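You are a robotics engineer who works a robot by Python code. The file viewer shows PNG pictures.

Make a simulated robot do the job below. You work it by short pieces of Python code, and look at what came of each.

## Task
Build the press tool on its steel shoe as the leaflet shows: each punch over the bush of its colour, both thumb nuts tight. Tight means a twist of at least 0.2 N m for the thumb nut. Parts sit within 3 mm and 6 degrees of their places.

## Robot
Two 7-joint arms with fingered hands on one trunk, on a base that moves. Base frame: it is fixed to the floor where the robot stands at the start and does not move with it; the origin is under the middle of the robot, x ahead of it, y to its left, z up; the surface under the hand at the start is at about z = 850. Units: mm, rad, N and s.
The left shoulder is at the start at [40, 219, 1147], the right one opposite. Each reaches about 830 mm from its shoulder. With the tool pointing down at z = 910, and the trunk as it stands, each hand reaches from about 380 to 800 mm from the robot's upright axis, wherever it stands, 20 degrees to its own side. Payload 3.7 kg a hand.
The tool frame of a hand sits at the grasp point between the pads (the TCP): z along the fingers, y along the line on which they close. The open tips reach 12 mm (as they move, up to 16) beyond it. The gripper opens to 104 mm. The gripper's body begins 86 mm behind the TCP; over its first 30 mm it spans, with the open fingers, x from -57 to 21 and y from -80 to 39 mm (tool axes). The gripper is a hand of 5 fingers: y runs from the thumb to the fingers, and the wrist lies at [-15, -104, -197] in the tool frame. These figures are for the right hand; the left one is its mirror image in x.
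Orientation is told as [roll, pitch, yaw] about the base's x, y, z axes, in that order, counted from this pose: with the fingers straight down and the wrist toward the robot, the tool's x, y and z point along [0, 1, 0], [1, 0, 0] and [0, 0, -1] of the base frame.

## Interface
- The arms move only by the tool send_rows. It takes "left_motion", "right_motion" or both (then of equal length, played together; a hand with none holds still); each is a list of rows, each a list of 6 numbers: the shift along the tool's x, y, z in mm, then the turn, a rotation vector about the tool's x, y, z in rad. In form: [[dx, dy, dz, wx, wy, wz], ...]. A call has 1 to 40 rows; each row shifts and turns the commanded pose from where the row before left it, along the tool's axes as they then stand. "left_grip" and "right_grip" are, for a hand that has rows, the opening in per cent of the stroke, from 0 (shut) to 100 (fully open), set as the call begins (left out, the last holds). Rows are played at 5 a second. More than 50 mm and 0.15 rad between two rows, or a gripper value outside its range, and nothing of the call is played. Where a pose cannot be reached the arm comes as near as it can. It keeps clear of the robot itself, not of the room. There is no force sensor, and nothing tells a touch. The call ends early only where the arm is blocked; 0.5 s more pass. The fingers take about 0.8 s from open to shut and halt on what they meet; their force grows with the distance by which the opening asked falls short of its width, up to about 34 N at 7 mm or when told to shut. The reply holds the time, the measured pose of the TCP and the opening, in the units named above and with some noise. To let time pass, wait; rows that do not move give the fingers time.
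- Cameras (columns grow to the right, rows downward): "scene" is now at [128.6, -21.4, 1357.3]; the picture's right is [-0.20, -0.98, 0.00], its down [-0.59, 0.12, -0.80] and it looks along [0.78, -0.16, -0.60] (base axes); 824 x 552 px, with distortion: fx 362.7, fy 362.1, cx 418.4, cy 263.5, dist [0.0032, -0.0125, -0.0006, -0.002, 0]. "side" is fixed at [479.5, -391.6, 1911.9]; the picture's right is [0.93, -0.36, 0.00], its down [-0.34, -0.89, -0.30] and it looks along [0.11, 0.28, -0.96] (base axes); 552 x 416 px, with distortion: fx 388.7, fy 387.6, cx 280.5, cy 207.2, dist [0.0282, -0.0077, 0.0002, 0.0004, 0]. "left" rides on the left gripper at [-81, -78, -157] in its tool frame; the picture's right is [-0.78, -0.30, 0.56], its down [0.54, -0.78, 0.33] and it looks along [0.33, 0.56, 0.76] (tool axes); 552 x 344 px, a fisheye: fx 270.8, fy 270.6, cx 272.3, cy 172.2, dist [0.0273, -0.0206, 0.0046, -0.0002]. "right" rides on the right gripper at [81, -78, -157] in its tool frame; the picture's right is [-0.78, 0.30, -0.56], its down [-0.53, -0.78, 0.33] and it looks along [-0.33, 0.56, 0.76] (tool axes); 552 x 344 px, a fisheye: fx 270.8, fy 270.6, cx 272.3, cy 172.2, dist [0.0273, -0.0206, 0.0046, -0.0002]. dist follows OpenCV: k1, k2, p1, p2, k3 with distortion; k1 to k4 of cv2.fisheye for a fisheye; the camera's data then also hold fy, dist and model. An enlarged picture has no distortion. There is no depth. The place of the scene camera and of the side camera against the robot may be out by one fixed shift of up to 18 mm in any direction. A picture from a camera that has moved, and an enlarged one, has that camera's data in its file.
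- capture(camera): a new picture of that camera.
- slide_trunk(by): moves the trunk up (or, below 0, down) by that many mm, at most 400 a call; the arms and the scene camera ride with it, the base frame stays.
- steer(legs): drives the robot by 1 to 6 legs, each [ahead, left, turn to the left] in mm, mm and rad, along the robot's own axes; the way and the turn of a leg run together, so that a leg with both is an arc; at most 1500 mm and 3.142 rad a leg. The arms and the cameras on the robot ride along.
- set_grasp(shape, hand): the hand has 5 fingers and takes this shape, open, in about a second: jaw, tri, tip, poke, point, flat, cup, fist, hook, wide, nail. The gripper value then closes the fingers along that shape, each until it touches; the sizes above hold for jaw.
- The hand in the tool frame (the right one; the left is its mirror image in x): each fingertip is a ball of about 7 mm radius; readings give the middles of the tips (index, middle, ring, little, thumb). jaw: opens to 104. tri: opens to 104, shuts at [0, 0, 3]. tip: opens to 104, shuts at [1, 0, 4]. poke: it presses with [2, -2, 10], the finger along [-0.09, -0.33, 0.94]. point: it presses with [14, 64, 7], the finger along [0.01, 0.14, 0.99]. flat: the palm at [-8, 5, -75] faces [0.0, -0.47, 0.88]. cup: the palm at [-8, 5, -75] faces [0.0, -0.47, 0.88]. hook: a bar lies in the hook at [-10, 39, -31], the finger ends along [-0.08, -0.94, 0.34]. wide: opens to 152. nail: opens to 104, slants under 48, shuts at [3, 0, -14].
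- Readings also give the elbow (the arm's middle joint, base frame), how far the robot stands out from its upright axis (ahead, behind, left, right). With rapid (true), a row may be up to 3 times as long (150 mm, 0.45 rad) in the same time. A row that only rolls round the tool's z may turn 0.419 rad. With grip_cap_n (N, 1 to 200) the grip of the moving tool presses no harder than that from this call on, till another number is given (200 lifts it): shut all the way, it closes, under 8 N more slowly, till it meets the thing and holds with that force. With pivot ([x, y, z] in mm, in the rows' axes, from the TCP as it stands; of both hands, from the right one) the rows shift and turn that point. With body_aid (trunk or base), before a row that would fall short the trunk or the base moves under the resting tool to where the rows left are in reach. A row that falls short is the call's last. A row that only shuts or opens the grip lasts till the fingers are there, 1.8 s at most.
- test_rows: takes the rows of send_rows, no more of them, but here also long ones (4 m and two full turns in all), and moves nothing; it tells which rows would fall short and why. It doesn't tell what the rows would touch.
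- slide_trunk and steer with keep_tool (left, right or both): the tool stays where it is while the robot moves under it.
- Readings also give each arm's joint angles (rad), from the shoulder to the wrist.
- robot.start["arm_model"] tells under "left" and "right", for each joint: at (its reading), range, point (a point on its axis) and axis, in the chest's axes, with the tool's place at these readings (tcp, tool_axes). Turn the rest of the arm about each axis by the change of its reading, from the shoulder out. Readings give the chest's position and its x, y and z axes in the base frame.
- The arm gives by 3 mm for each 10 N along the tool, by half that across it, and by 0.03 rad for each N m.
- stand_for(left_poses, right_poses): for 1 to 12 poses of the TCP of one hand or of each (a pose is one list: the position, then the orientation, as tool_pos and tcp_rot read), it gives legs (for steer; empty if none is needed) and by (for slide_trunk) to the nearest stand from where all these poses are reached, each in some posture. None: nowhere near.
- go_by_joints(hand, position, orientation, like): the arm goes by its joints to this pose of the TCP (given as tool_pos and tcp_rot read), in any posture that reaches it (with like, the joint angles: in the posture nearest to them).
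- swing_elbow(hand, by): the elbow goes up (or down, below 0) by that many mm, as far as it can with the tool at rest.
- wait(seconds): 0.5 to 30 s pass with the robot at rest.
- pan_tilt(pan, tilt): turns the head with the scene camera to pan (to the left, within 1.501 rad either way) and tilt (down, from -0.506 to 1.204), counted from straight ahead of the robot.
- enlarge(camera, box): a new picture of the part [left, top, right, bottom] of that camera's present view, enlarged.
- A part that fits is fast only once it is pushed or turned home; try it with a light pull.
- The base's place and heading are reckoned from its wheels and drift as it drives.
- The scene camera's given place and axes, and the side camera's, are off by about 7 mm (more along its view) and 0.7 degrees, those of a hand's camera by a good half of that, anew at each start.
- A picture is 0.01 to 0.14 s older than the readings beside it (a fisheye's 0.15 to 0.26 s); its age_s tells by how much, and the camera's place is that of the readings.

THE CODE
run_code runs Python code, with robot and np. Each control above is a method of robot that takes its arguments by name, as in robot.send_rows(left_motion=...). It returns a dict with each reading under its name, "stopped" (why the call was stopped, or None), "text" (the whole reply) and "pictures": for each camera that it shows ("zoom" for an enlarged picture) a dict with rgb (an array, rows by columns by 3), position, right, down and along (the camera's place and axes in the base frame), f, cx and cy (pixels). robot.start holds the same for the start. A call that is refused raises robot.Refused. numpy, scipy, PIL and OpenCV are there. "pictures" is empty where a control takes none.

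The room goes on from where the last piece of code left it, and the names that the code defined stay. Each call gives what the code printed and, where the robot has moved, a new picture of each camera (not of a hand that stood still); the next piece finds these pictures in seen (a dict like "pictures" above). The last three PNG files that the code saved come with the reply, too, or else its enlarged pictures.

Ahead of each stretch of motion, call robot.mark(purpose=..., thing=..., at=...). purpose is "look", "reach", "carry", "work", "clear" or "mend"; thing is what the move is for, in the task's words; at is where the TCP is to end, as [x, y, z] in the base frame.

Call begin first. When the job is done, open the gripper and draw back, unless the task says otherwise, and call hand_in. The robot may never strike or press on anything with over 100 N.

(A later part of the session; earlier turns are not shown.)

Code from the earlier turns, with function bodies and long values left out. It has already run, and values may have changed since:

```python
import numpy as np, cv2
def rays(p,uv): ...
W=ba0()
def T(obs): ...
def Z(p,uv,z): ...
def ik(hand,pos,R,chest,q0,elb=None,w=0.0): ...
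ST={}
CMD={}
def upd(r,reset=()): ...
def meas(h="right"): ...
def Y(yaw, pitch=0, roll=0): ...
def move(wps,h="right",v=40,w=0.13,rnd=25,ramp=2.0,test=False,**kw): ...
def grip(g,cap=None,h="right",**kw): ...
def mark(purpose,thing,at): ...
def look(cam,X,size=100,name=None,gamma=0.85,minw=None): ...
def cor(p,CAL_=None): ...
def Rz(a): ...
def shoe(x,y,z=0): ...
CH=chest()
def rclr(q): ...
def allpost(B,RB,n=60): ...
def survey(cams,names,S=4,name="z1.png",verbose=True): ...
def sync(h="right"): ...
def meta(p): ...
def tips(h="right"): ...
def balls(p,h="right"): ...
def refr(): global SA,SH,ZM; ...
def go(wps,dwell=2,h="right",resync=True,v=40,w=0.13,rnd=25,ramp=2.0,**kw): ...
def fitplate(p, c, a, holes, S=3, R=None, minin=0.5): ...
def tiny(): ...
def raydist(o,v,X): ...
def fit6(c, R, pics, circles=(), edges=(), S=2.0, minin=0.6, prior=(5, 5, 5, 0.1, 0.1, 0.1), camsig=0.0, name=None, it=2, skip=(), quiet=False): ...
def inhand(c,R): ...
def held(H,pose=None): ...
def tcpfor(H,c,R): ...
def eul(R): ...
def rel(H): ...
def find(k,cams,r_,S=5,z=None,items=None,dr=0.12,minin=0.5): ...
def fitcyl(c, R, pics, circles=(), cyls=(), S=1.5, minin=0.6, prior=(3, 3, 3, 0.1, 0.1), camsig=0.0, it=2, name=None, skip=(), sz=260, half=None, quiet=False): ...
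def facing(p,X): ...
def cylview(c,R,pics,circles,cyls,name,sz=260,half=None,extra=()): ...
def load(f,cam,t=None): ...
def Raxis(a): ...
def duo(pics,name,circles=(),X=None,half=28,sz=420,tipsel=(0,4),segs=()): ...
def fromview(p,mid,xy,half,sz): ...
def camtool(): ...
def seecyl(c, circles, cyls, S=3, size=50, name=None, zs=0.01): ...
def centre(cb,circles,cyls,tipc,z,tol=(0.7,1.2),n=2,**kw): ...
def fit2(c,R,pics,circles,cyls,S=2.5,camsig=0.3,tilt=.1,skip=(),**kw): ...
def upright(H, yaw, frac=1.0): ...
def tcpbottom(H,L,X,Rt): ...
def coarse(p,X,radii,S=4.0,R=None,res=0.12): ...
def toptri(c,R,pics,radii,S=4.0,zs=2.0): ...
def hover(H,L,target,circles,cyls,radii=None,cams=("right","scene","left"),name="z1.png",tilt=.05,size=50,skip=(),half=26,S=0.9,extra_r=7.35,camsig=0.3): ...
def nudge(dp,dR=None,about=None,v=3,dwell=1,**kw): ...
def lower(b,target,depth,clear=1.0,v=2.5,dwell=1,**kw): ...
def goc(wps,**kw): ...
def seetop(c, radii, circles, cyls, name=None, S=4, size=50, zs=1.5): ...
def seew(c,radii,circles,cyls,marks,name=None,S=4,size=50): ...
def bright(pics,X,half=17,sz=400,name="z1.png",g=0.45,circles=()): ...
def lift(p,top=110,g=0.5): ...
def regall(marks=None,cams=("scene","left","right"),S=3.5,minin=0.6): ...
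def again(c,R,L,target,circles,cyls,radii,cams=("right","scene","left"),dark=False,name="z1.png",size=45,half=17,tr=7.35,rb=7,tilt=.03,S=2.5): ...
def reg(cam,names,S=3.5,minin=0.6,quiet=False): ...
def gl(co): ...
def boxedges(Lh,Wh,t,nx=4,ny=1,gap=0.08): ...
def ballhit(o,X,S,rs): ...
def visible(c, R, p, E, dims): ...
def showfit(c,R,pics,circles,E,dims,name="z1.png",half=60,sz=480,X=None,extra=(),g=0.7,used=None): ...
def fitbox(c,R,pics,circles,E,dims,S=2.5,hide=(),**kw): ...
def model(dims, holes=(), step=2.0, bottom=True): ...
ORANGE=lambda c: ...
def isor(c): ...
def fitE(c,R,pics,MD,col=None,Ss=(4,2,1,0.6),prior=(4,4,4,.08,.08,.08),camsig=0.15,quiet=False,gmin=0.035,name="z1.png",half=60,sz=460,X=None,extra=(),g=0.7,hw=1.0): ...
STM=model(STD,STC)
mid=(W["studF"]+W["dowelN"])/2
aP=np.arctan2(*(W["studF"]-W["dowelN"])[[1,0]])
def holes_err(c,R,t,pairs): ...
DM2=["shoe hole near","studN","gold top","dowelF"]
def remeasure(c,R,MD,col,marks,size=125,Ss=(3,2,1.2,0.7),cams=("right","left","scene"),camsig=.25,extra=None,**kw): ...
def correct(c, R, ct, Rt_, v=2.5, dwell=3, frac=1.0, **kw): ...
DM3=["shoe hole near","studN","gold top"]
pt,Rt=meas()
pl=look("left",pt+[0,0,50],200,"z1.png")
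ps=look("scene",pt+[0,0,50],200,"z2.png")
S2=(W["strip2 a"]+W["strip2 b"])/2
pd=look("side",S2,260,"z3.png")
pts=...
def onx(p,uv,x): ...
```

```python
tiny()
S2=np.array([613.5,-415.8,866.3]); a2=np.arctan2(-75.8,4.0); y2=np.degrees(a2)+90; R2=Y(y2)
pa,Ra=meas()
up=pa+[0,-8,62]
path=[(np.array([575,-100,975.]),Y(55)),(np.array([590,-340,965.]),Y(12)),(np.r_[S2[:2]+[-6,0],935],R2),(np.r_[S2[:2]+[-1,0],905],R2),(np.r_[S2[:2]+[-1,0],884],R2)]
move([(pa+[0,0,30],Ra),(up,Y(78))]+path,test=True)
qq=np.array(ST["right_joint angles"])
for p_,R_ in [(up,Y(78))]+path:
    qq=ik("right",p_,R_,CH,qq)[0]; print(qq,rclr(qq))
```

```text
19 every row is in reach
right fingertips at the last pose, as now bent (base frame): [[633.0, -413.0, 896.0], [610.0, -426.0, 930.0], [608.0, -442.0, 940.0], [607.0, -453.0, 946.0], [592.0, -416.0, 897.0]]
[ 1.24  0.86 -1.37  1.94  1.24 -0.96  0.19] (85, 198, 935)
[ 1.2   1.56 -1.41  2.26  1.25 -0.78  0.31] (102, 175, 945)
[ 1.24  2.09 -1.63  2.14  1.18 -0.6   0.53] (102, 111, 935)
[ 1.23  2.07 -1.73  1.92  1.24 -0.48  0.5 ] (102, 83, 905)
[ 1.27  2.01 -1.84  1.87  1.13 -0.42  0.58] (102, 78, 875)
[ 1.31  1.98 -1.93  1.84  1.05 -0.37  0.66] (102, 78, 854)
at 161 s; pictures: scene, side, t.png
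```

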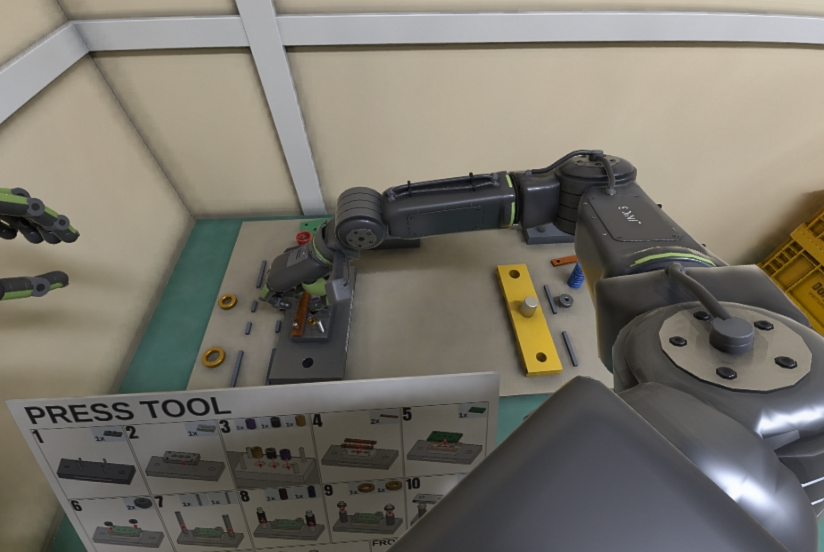

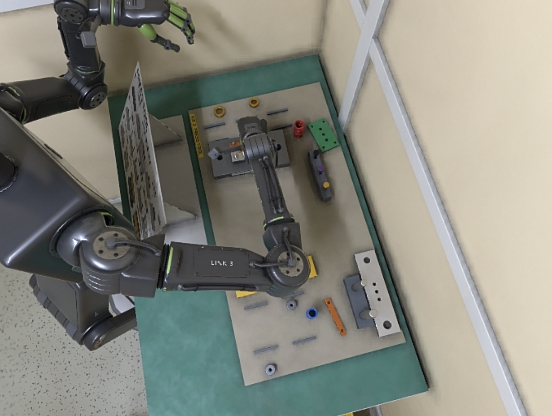

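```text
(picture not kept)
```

```python
mark("clear","orange strip",up)
go([(pa+[0,0,32],Ra),(up,Y(78))],v=[22,30],dwell=0)
mark("reach","orange strip",np.r_[S2[:2],870])
upd(robot.set_grasp(shape="tri",hand="right"))
go(path,v=[48,48,35,20,14],grip=22,cap=20,dwell=3)
print(np.round(ST["right_fingertips"],1))
look("right",S2+[20,0,15],160,"z1.png"); look("side",S2+[20,0,30],220,"z2.png"); look("scene",S2+[0,0,30],220,"z3.png")
```

```text
right t 163.4 pos [569.5 106.8 966. ] rpy [-0.23  0.06 77.92] err [ 1.2 -0.6  0.8] [-0.1  -0.21 -0.08] w 25.8 elb [523.6, -289.8, 1156.2] q [ 1.24  0.87 -1.35  1.96  1.23 -0.97  0.2 ]
right t 168.6 pos [ 611.8 -415.4  881.6] rpy [-0.06  0.29  2.86] err [-0.7  0.4 -2.4] [-0.07  0.28 -0.16] w 23.5 elb [284.7, -493.8, 1262.1] q [ 1.15  1.96 -1.83  1.85  1.   -0.33  0.76]
[[  7.8  18.3   3.1]
 [ -9.9  19.3   3.7]
 [-24.8  -7.2 -55.1]
 [-36.   -8.6 -62.2]
 [ -0.3 -20.5   2.9]]
at 169 s; pictures: scene, right, side, z1.png, z2.png, z3.png
```

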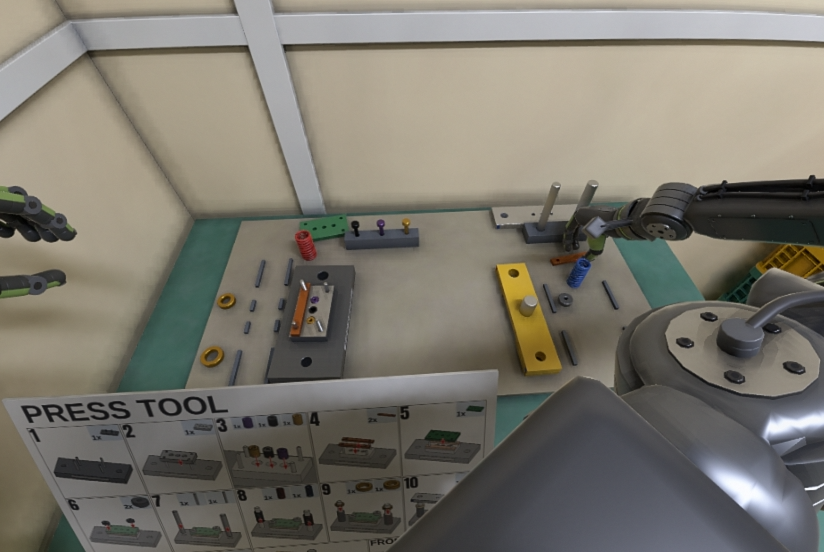

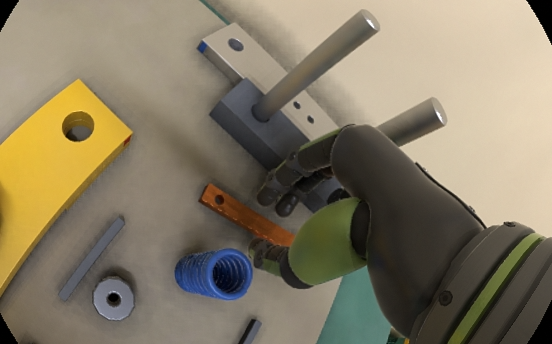

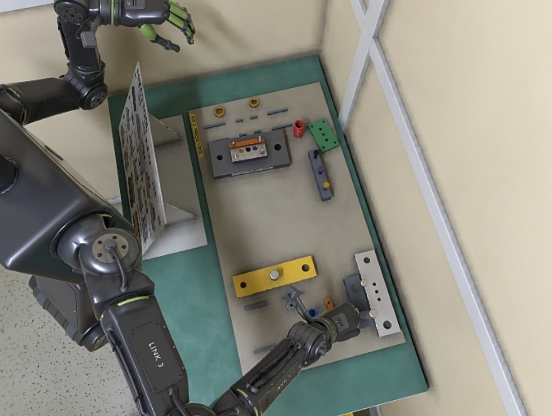

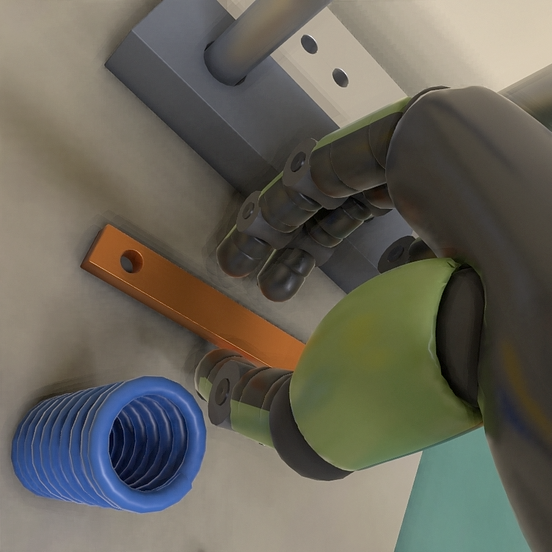

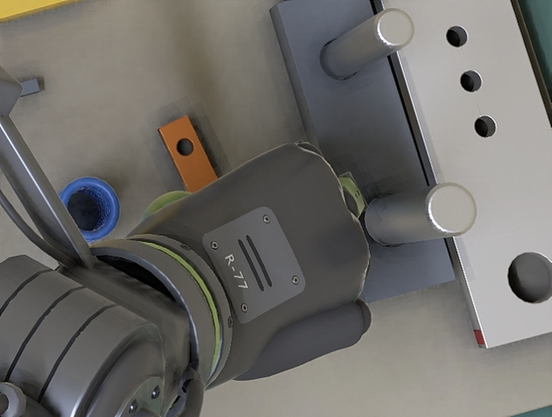

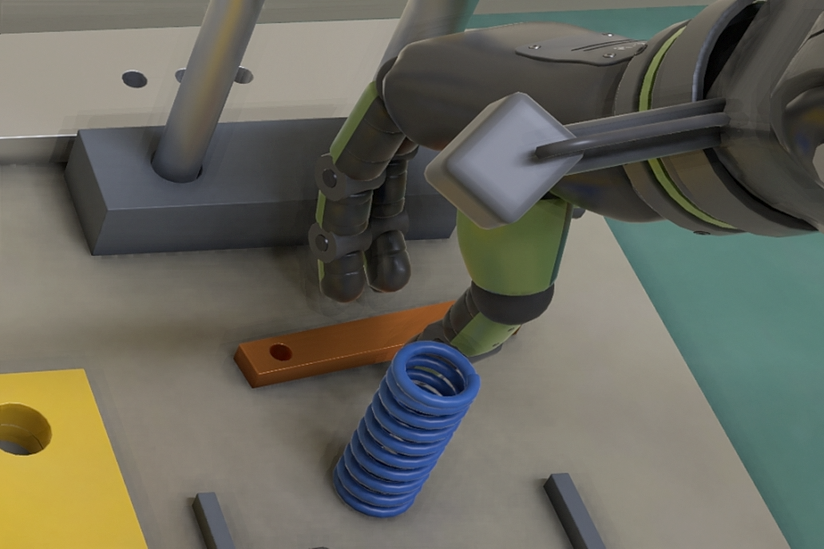

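```python
print(meas()[0],ST["clock"],ST["right_shape"])
reg("scene",DM2+["shoe hole far","yellow hole red","yellow hole blue","pplate hole blue"])
pics=[look(cam,S2,125) for cam in ("right","scene","side")]
c,R=fitE(S2,Rz(a2),pics,STM,isor,Ss=(4,2,1.2,.7),prior=(4,4,.3,.003,.003,.05),camsig=(1.5,1.5,1.5))
# right camera alone: the strip in the tool frame
c1,R1=fitE(S2,Rz(a2),pics[:1],STM,isor,Ss=(4,2,1.2,.7),prior=(4,4,1.0,.003,.003,.05),camsig=.01,name=None)
pt,Rt=meas(); print("in hand",Rt.T@(c1-pt), "yaw",eul(R1))
duo(pics[:2],"z2.png",circles=[(c+R@[-38,0,0],3.6)],X=S2+[0,0,8],half=48,sz=480,tipsel=(0,1,4))
```

```text
[ 611.8 -415.4  881.6] 168.6 tri
reg scene [ 0.1  0.4  0.5 -0.   0.2  0.4] shoe hole near:0.08 shoe hole far:0.07 yellow hole red:0.05 yellow hole blue:0.08 pplate hole blue:0.07 studN:0.07 gold top:0.17 dowelF:0.01
fitE c [ 613.87 -416.3   866.33] rpy [ -0.07   0.03 -87.03] sd [0.9  0.88 0.29] [0.16 0.16 0.12] inl ['136/152', '130/135', '67/70'] cam [-0.6 -0.  -0.8 -0.   0.4  0.2  0.5 -0.3 -0.1]
fitE c [ 614.6  -416.34  866.8 ] rpy [ -0.03   0.   -86.99] sd [0.33 0.17 0.7 ] [0.17 0.17 0.13] inl ['136/152'] cam [-0.  0. -0.]
in hand [-1.06  2.82 14.79] yaw [ -0.03   0.   -86.99]
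at 169 s; pictures: z1.png, z2.png
```

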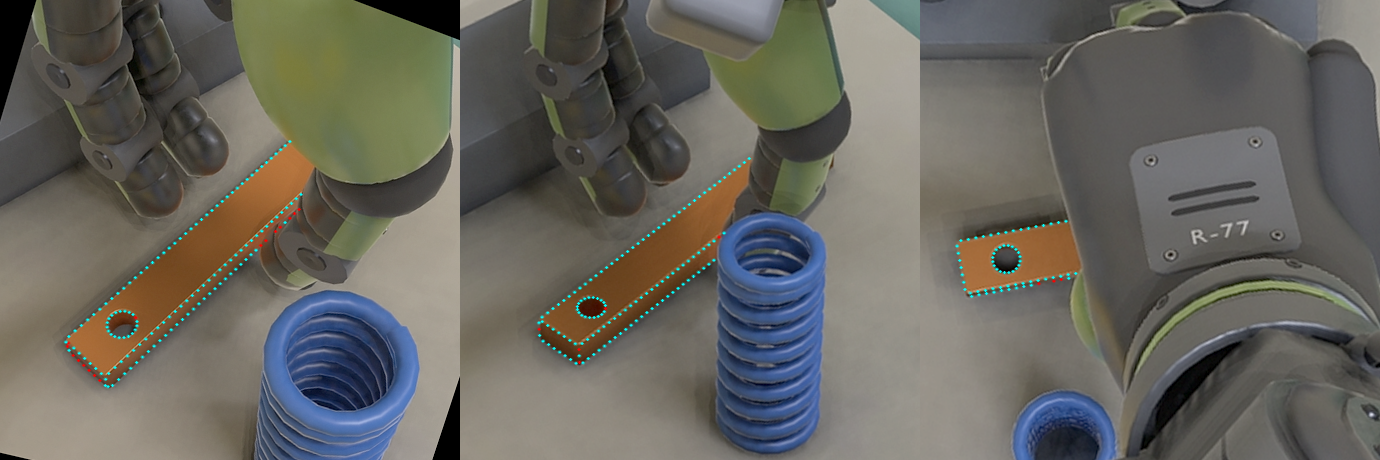

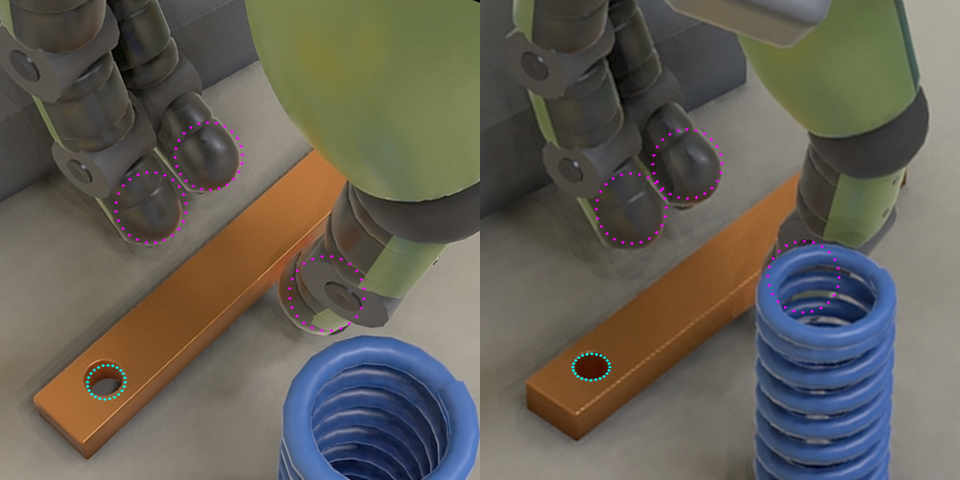

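```python
S2=c.copy()
nudge([2.5,-0.5,-12.0],v=5,dwell=3)
print(np.round(ST["right_fingertips"],1))
pics=[look(cam,S2,125) for cam in ("right","scene")]
c1,R1=fitE(S2,Rz(a2),pics[:1],STM,isor,Ss=(4,2,1.2,.7),prior=(4,4,2.0,.003,.003,.05),camsig=.01,name=None)
pt,Rt=meas(); print("in hand",Rt.T@(c1-pt), "yaw",eul(R1))
duo(pics[:2],"z2.png",circles=[(c+R@[-38,0,0],3.6)],X=S2+[5,0,5],half=48,sz=480,tipsel=(0,1,4))
```

```text
right t 170.7 pos [ 613.4 -416.   870.3] rpy [0.06 0.29 2.86] err [-1.6  0.3 -1.7] [ 0.04  0.29 -0.16] w 22.0 elb [288.6, -490.3, 1254.5] q [ 1.17  1.94 -1.87  1.82  0.96 -0.31  0.8 ]
[[  9.1  18.    3.7]
 [ -9.   17.1   2.5]
 [-25.2  -6.4 -56.4]
 [-35.8  -7.9 -61.7]
 [  0.2 -19.    3.3]]
fitE c [ 611.91 -415.65  866.92] rpy [ -0.04   0.   -87.05] sd [0.4  0.2  0.84] [0.17 0.17 0.14] inl ['137/148'] cam [ 0. -0. -0.]
in hand [ 0.42 -1.45  3.38] yaw [ -0.04   0.   -87.05]
at 171 s; pictures: scene, right, side, z2.png
```

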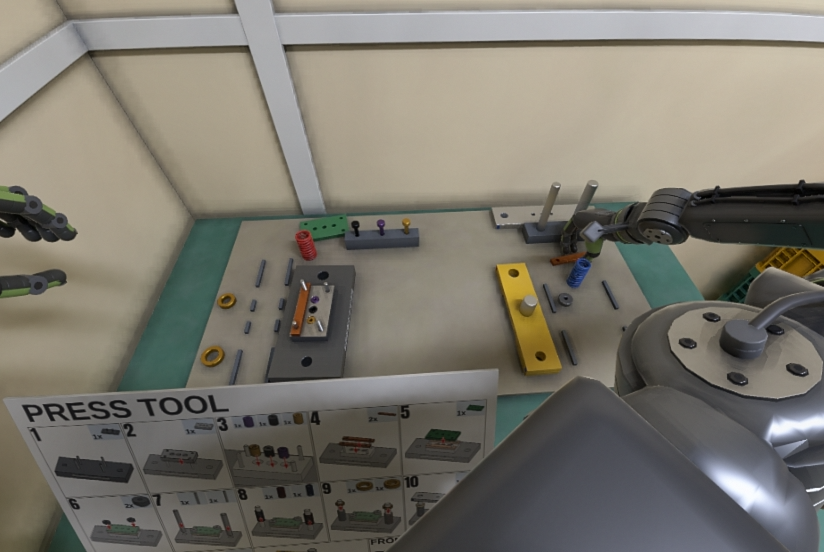

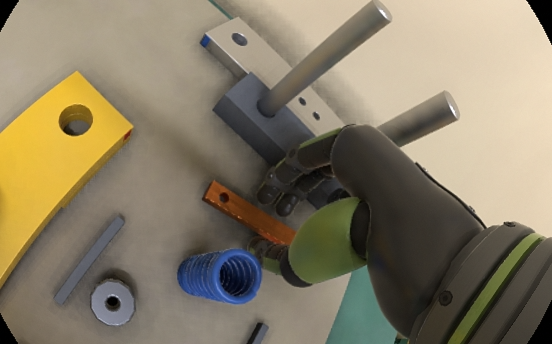

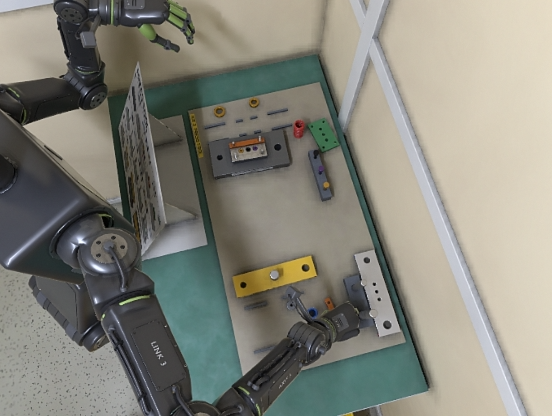

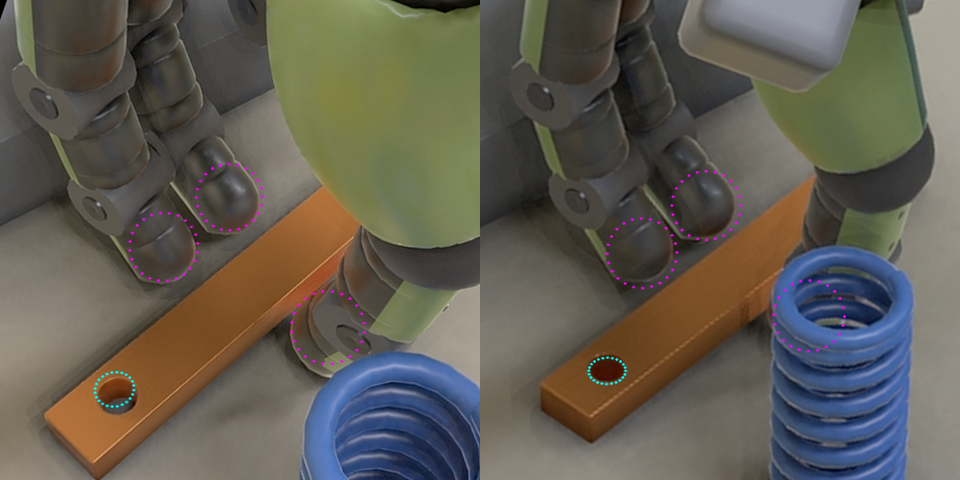

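```python
grip(0,cap=6)
print(np.round(ST["right_fingertips"],1))
mark("carry","orange strip",shoe(0,-19,55))
pc,Rc=CMD["right"]
goc([(pc+[-1,0,22],Rc)],v=7,dwell=3)
print(np.round(ST["right_fingertips"],1))
reg("scene",DM2+["shoe hole far","yellow hole red","yellow hole blue","pplate hole blue"])
pics=[look(cam,S2+[0,0,20],125) for cam in ("right","scene","side")]
c,R=fitE(S2+[-1,0,20],Rz(a2),pics,STM,isor,Ss=(5,3,1.5,.7),camsig=(1.0,.6,1.0))
HS=inhand(c,R); print(HS[0])
```

```text
right t 172.4 pos [ 612.5 -416.1  871.2] rpy [-0.11  0.4   2.75] err [-2.5  0.2 -0.8] [-0.13  0.39 -0.27] w 8.1 elb [288.6, -490.3, 1254.5] q [ 1.17  1.94 -1.87  1.82  0.97 -0.31  0.79]
[[  8.6  10.    4. ]
 [ -8.6  12.1   2.8]
 [-25.2  -7.  -59.8]
 [-34.7  -8.1 -65.6]
 [ -0.4 -13.8   3.8]]
right t 174.7 pos [ 613.5 -417.3  890.9] rpy [0.06 0.17 2.86] err [-0.5 -1.  -3.1] [ 0.05  0.17 -0.16] w 0.0 elb [278.0, -490.9, 1262.5] q [ 1.15  1.98 -1.8   1.86  1.06 -0.35  0.7 ]
[[  8.7   4.2   3.8]
 [ -8.9   4.7   4.2]
 [-24.9  -6.7 -54.8]
 [-35.5  -7.7 -62. ]
 [  0.1  -5.4   3.9]]
reg scene [ 0.1  0.4  0.6 -0.   0.2  0.4] shoe hole near:0.08 shoe hole far:0.06 yellow hole red:0.05 yellow hole blue:0.08 pplate hole blue:0.07 studN:0.04 gold top:0.17 dowelF:0.03
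fitE c [ 614.   -419.23  881.79] rpy [ -2.35  -2.17 -91.72] sd [0.72 0.64 1.13] [0.47 1.22 0.36] inl ['49/54', '44/82', '20/24'] cam [ 0.6 -0.2  0.3  0.1  0.1  0.  -0.8  0.2 -0.1]
[-1.96  0.43  9.11]
at 175 s; pictures: scene, right, side, z1.png
```

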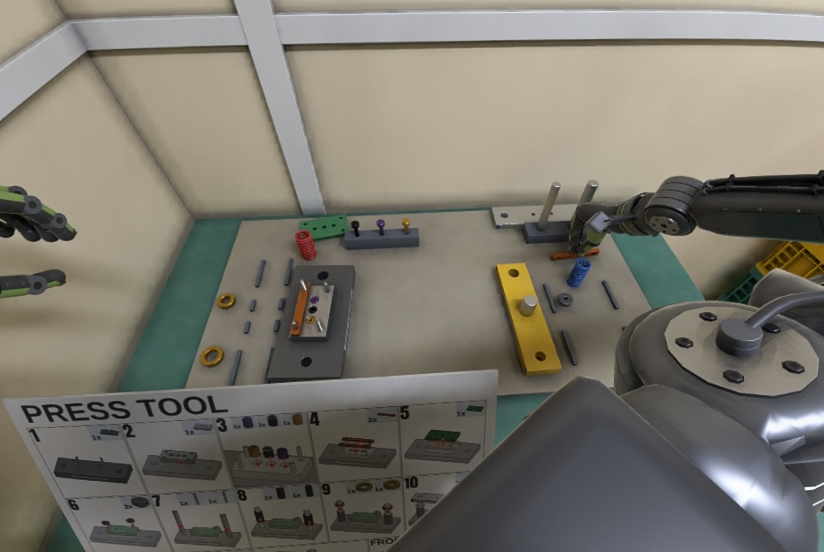

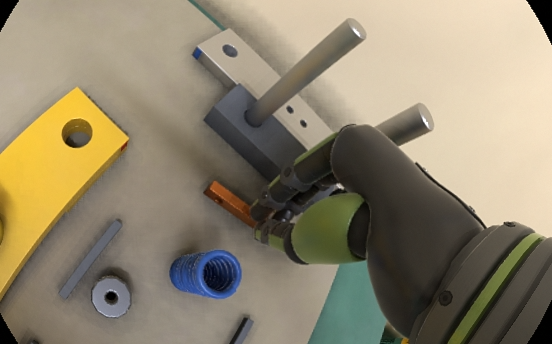

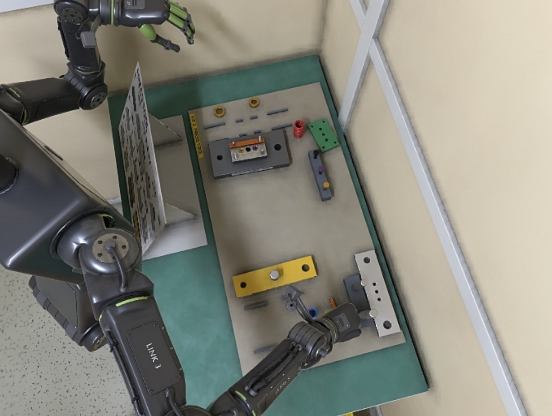

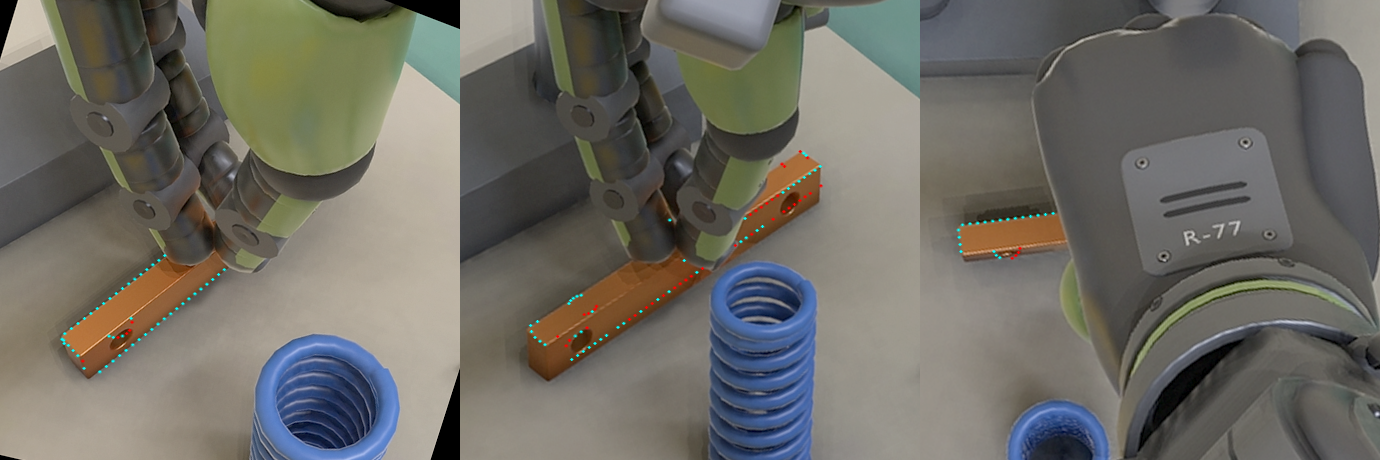

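```python
EDM=model((50,3.5,14))
c,R=fitE(np.array([616,-417,873.3]),Rz(np.radians(-90)),pics,EDM,isor,Ss=(6,4,2,1.2,.7),prior=(5,5,1,.01,.01,.1),camsig=(1.0,.6,1.0))
pt,Rt=meas(); print(Rt.T@(c-pt))
```

```text
fitE c [ 619.01 -419.62  873.69] rpy [ -0.7    0.38 -91.38] sd [0.61 0.57 0.76] [0.24 0.31 0.17] inl ['62/85', '121/142', '31/36'] cam [-0.3  0.4 -0.9  0.1 -0.1  0.2 -0.2 -0.2 -0.1]
[-2.61  5.44 17.19]
at 175 s; pictures: z1.png
```

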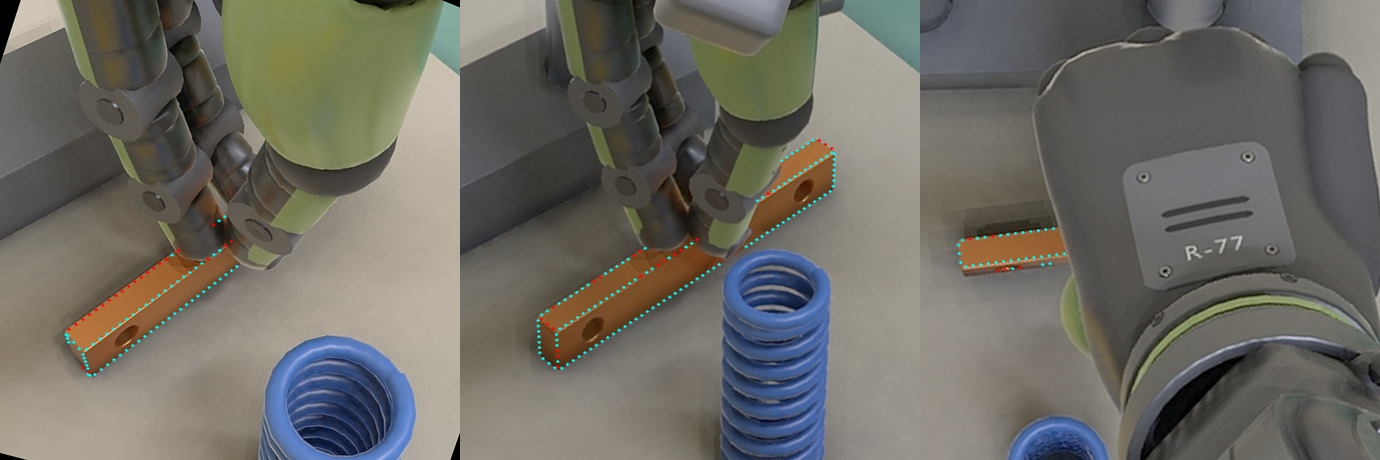

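```python
E2=c.copy(); R2=Y(eul(R)[2]+90)
pc,Rc=CMD["right"]
tg=np.r_[E2[:2]+[0.2,0],874.3]
mark("mend","orange strip",tg)
goc([(np.r_[tg[:2],893],R2),(tg,R2)],v=[1.5,7],ramp=1,rnd=0,grip=17,dwell=3)
print(np.round(ST["right_fingertips"],1))
pics=[look(cam,E2,125) for cam in ("right","scene","side")]
c1,R1=fitE(E2,R,pics[:1],EDM,isor,Ss=(4,2,1.2,.7),prior=(4,4,2.0,.003,.003,.05),camsig=.01,name=None)
pt,Rt=meas(); print("in hand",Rt.T@(c1-pt), "yaw",eul(R1))
duo(pics,"z2.png",X=E2+[15,0,5],half=55,sz=460,tipsel=(0,1,4))
```

```text
right t 177.0 pos [ 617.8 -420.6  870.7] rpy [ 0.11  0.23 -1.38] err [-1.41 -0.98 -3.6 ] [0.12 0.23 0.01] w 17.5 elb [286.5, -489.4, 1246.7] q [ 1.24  1.94 -1.9   1.83  0.89 -0.38  0.9 ]
[[  8.5  16.2   4.4]
 [ -7.6  15.4   3.6]
 [-23.8  -6.1 -56. ]
 [-35.5  -7.7 -62. ]
 [  0.6 -16.5   2.7]]
fitE c [ 618.2  -419.41  876.87] rpy [ -0.73   0.39 -91.5 ] sd [0.62 0.3  1.32] [0.17 0.16 0.16] inl ['115/122'] cam [ 0. -0. -0.]
in hand [ 1.21  0.34 -6.17] yaw [ -0.73   0.39 -91.5 ]
at 177 s; pictures: scene, right, side, z2.png
```

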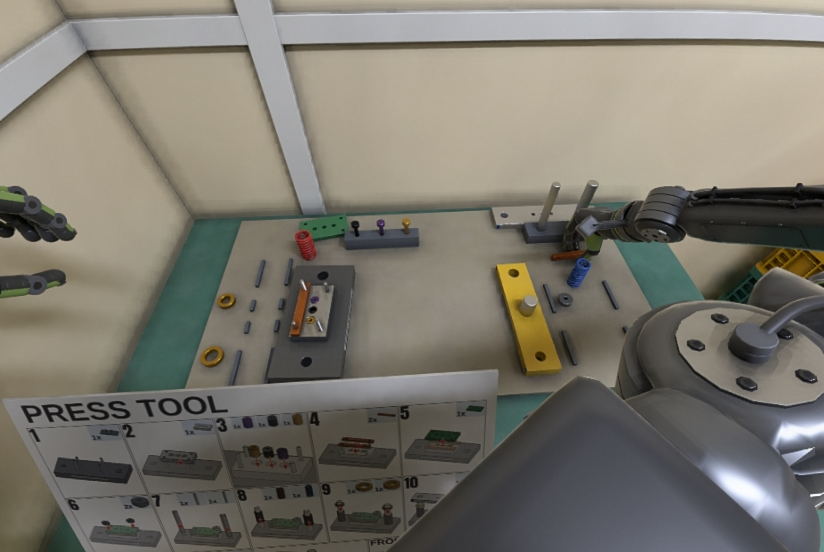

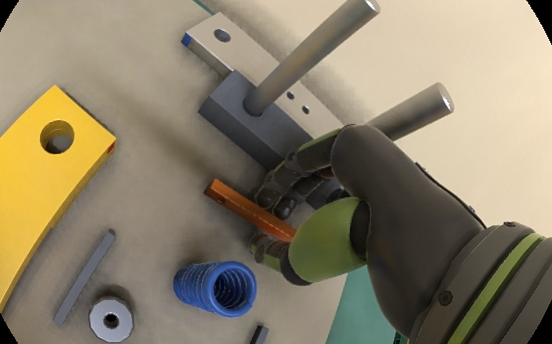

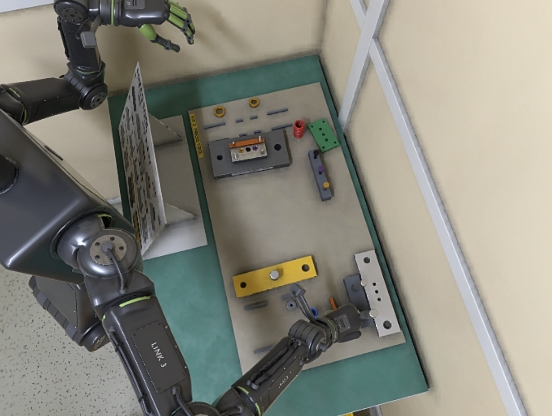

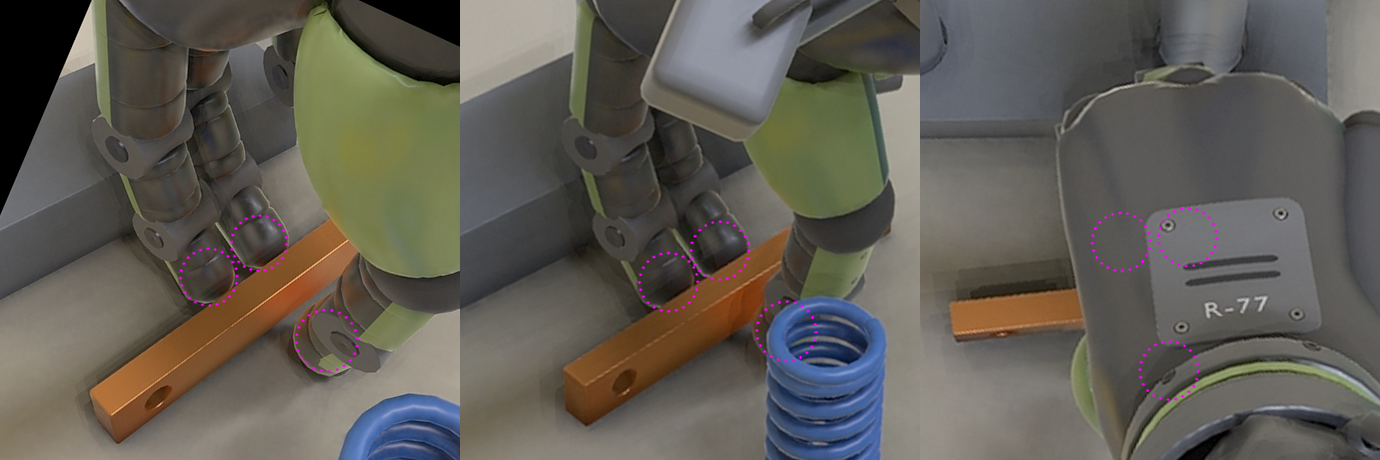

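```python
grip(0,cap=7)
print(np.round(ST["right_fingertips"],1))
pc,Rc=CMD["right"]
goc([(pc+[-2,0,14],Rc),(pc+[-10,0,40],Rc)],v=[8,14],dwell=3)
print(np.round(ST["right_fingertips"],1))
c0_=E2+[-10,0,39]
pics=[look(cam,c0_,125) for cam in ("right","scene","side")]
c,R=fitE(c0_,R,pics,EDM,isor,Ss=(5,3,1.5,.7),camsig=(1.0,.6,1.0),prior=(4,4,4,.15,.15,.1))
HS=inhand(c,R); print(HS[0])
```

```text
right t 178.5 pos [ 617.9 -420.8  870.8] rpy [ 0.11  0.23 -1.38] err [-1.31 -1.18 -3.5 ] [0.12 0.23 0.01] w 5.2 elb [286.5, -489.4, 1246.7] q [ 1.24  1.94 -1.9   1.83  0.89 -0.38  0.9 ]
[[  7.5   7.4   4. ]
 [ -8.7   7.2   4.9]
 [-25.4  -6.7 -59.1]
 [-34.7  -8.  -65.5]
 [  0.5 -11.3   3.3]]
right t 180.7 pos [ 609.1 -420.2  911.3] rpy [ 0.06  0.11 -1.55] err [-0.11 -0.58 -3.  ] [ 0.06  0.11 -0.16] w 4.9 elb [263.8, -493.3, 1271.3] q [ 1.15  2.03 -1.74  1.91  1.04 -0.43  0.77]
[[  9.6   7.6   4. ]
 [ -8.2   7.9   3.6]
 [-25.1  -5.7 -65.8]
 [-37.1  -5.1 -70.8]
 [ -0.1 -10.3   2.2]]
fitE c [ 606.51 -419.08  914.09] rpy [ -3.11   0.49 -92.03] sd [0.66 0.61 0.98] [0.27 0.44 0.18] inl ['92/104', '101/120', '37/38'] cam [ 1.  -0.5 -0.  -0.2 -0.  -0.  -0.4  0.6 -0. ]
[ 1.05 -2.62 -2.79]
at 181 s; pictures: scene, right, side, z1.png
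```

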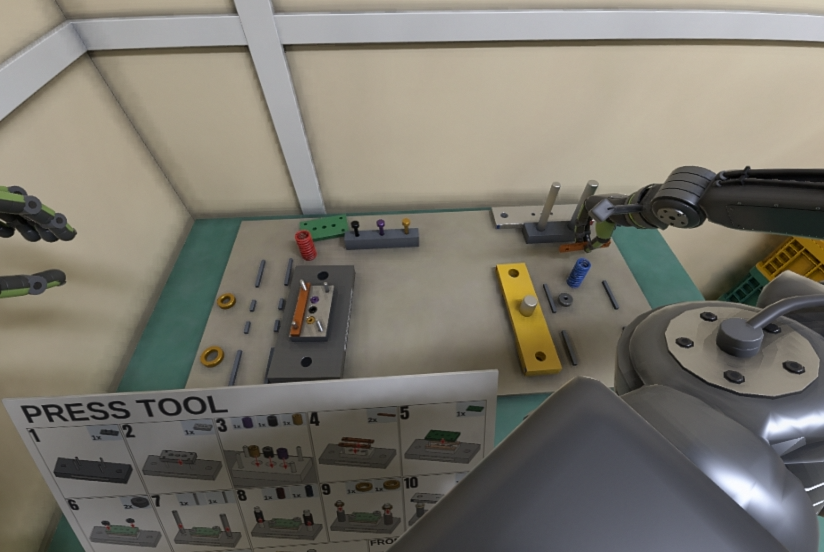

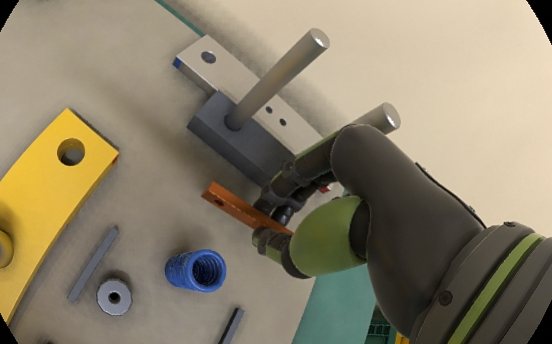

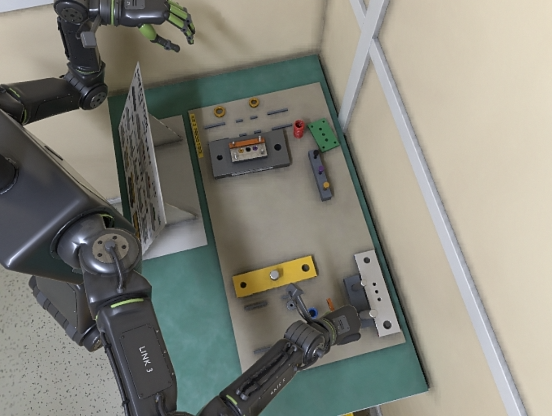

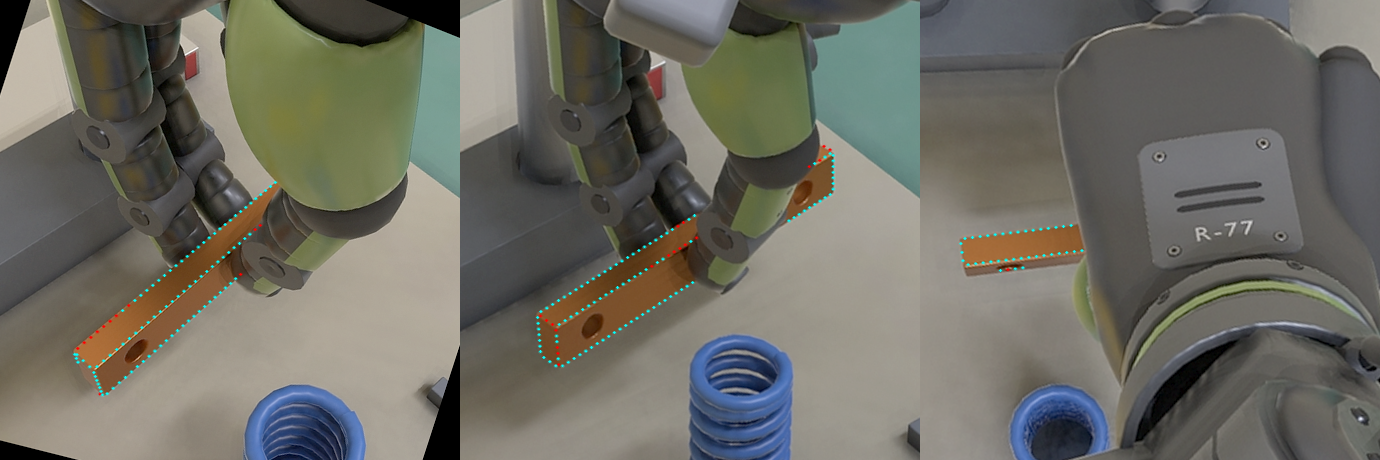

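```python
pa,Ra=meas(); R3=Y(79.7); sp=np.array([585,-65,872.5])
mark("mend","orange strip",sp)
go([(pa+[-6,5,38],Ra),(np.array([596,-310,952.]),Y(12)),(sp+[0,-40,60],Y(74)),(sp+[0,0,25],R3),(sp,R3)],v=[22,40,40,22,9],dwell=3)
regall(DM2+["shoe hole far"])
c,R=held(HS,camtool())
pics=[look(cam,c,125) for cam in ("right","scene","left")]
c,R=fitE(c,R,pics,EDM,isor,Ss=(5,3,1.5,.7),camsig=.5,prior=(4,4,4,.15,.15,.1))
```

```text
right t 185.4 pos [583.4 -65.1 872.8] rpy [ 0.23  0.06 79.93] err [-1.6 -0.1  0.3] [-0.02  0.24  0.23] w 4.8 elb [450.2, -409.3, 1174.4] q [ 1.04  1.32 -1.49  1.95  1.54 -0.61 -0.42]
reg scene [-0.  -0.   0.2 -0.4  0.5 -0.2] shoe hole near:0.02 shoe hole far:0.06 studN:0.04 gold top:0.15 dowelF:0.05
reg left [ 0.4 -1.   0.8  1.5  0.8 -0.9] shoe hole near:0.05 shoe hole far:0.07 studN:0.04 gold top:0.23 dowelF:0.06
reg right [ 0.3  0.3  0.9 -0.6  1.6 -1.1] shoe hole near:0.03 shoe hole far:0.05 studN:0.11 gold top:0.30
fitE c [582.82 -65.99 875.06] rpy [ -1.85  -1.47 -12.44] sd [0.4  0.32 0.65] [0.45 0.27 0.09] inl ['94/101', '58/60', '64/91'] cam [ 0.   0.4 -0.  -0.1 -0.3 -0.   0.1 -0.1  0.1]
at 185 s; pictures: scene, right, side, z1.png
```

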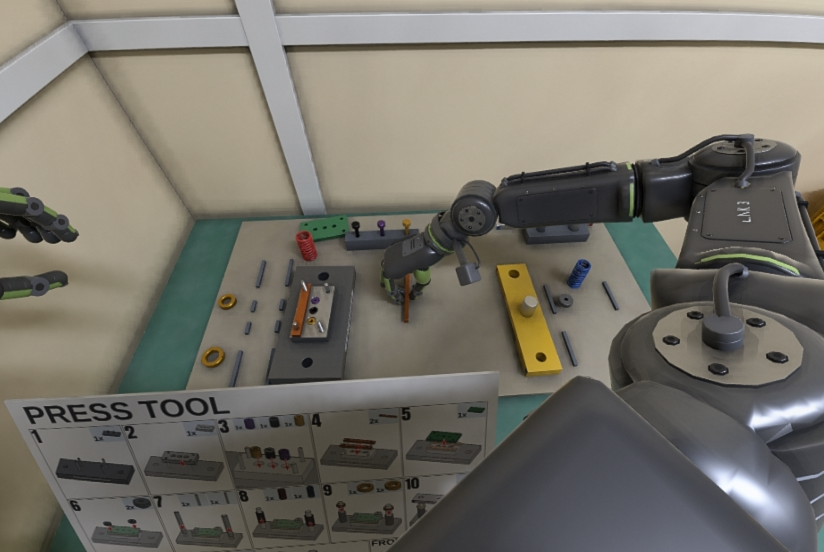

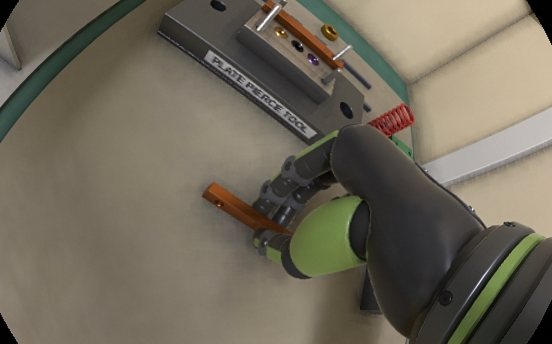

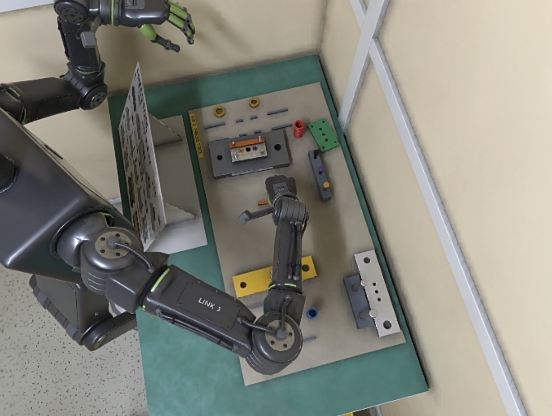

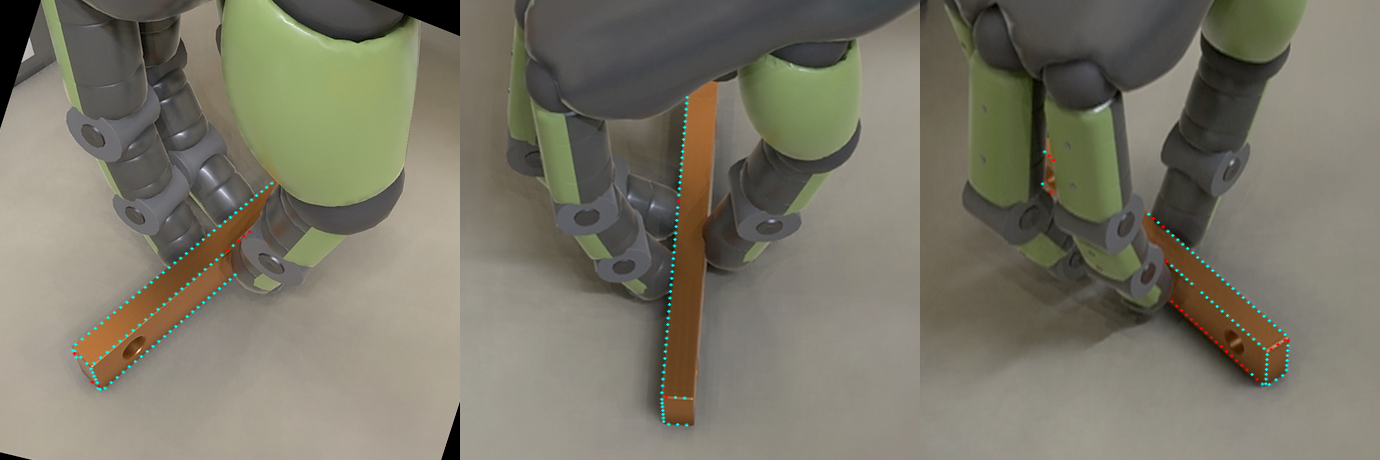

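```python
grip(24)
pc,Rc=CMD["right"]; ty=Rc[:,1]
goc([(pc-ty*9+[0,0,2.5],Rc),(pc-ty*22+[0,0,6],Rc),(pc-ty*18+[0,0,30],Rc)],v=[4,3.5,10],ramp=1,rnd=2,dwell=3)
regall(DM2+["shoe hole far"])
c0_=np.r_[(c-ty*10.5)[:2],866.3]
pics=[look(cam,c0_,125) for cam in ("right","scene","left")]
c,R=fitE(c0_,Rz(np.radians(-12)),pics,STM,isor,Ss=(6,4,2,1.2,.7),camsig=.5,prior=(5,5,1,.02,.02,.1))
```

```text
right t 186.9 pos [583.5 -65.  873.1] rpy [ 0.11  0.06 79.93] err [-1.5  0.   0.6] [-0.04  0.12  0.23] w 24.8 elb [450.2, -409.3, 1174.4] q [ 1.04  1.32 -1.49  1.95  1.54 -0.61 -0.42]
right t 189.7 pos [580.2 -81.4 901.9] rpy [ 0.11  0.06 79.93] err [-1.58  1.31 -0.6 ] [-0.04  0.12  0.23] w 24.9 elb [433.6, -424.5, 1190.4] q [ 1.06  1.4  -1.44  2.    1.61 -0.67 -0.46]
reg scene [-0.  -0.   0.3 -0.5  0.5  0.2] shoe hole near:0.01 shoe hole far:0.05 studN:0.07 gold top:0.15 dowelF:0.06
reg left [ 0.  -1.1  0.7  1.2  1.2 -0.7] shoe hole near:0.04 shoe hole far:0.10 studN:0.08 gold top:0.17 dowelF:0.08
reg right [ 0.9 -0.3  1.  -0.4 -0.3 -1.1] shoe hole near:0.05 shoe hole far:0.05 studN:0.04 gold top:0.31 dowelF:0.07
fitE c [580.75 -78.11 866.81] rpy [  1.15   0.04 -11.27] sd [0.36 0.32 0.47] [0.5  0.16 0.06] inl ['146/155', '163/167', '112/126'] cam [-0.  -0.1 -0.  -0.1 -0.2 -0.   0.1  0.3 -0.1]
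at 190 s; pictures: scene, right, side, z1.png
```

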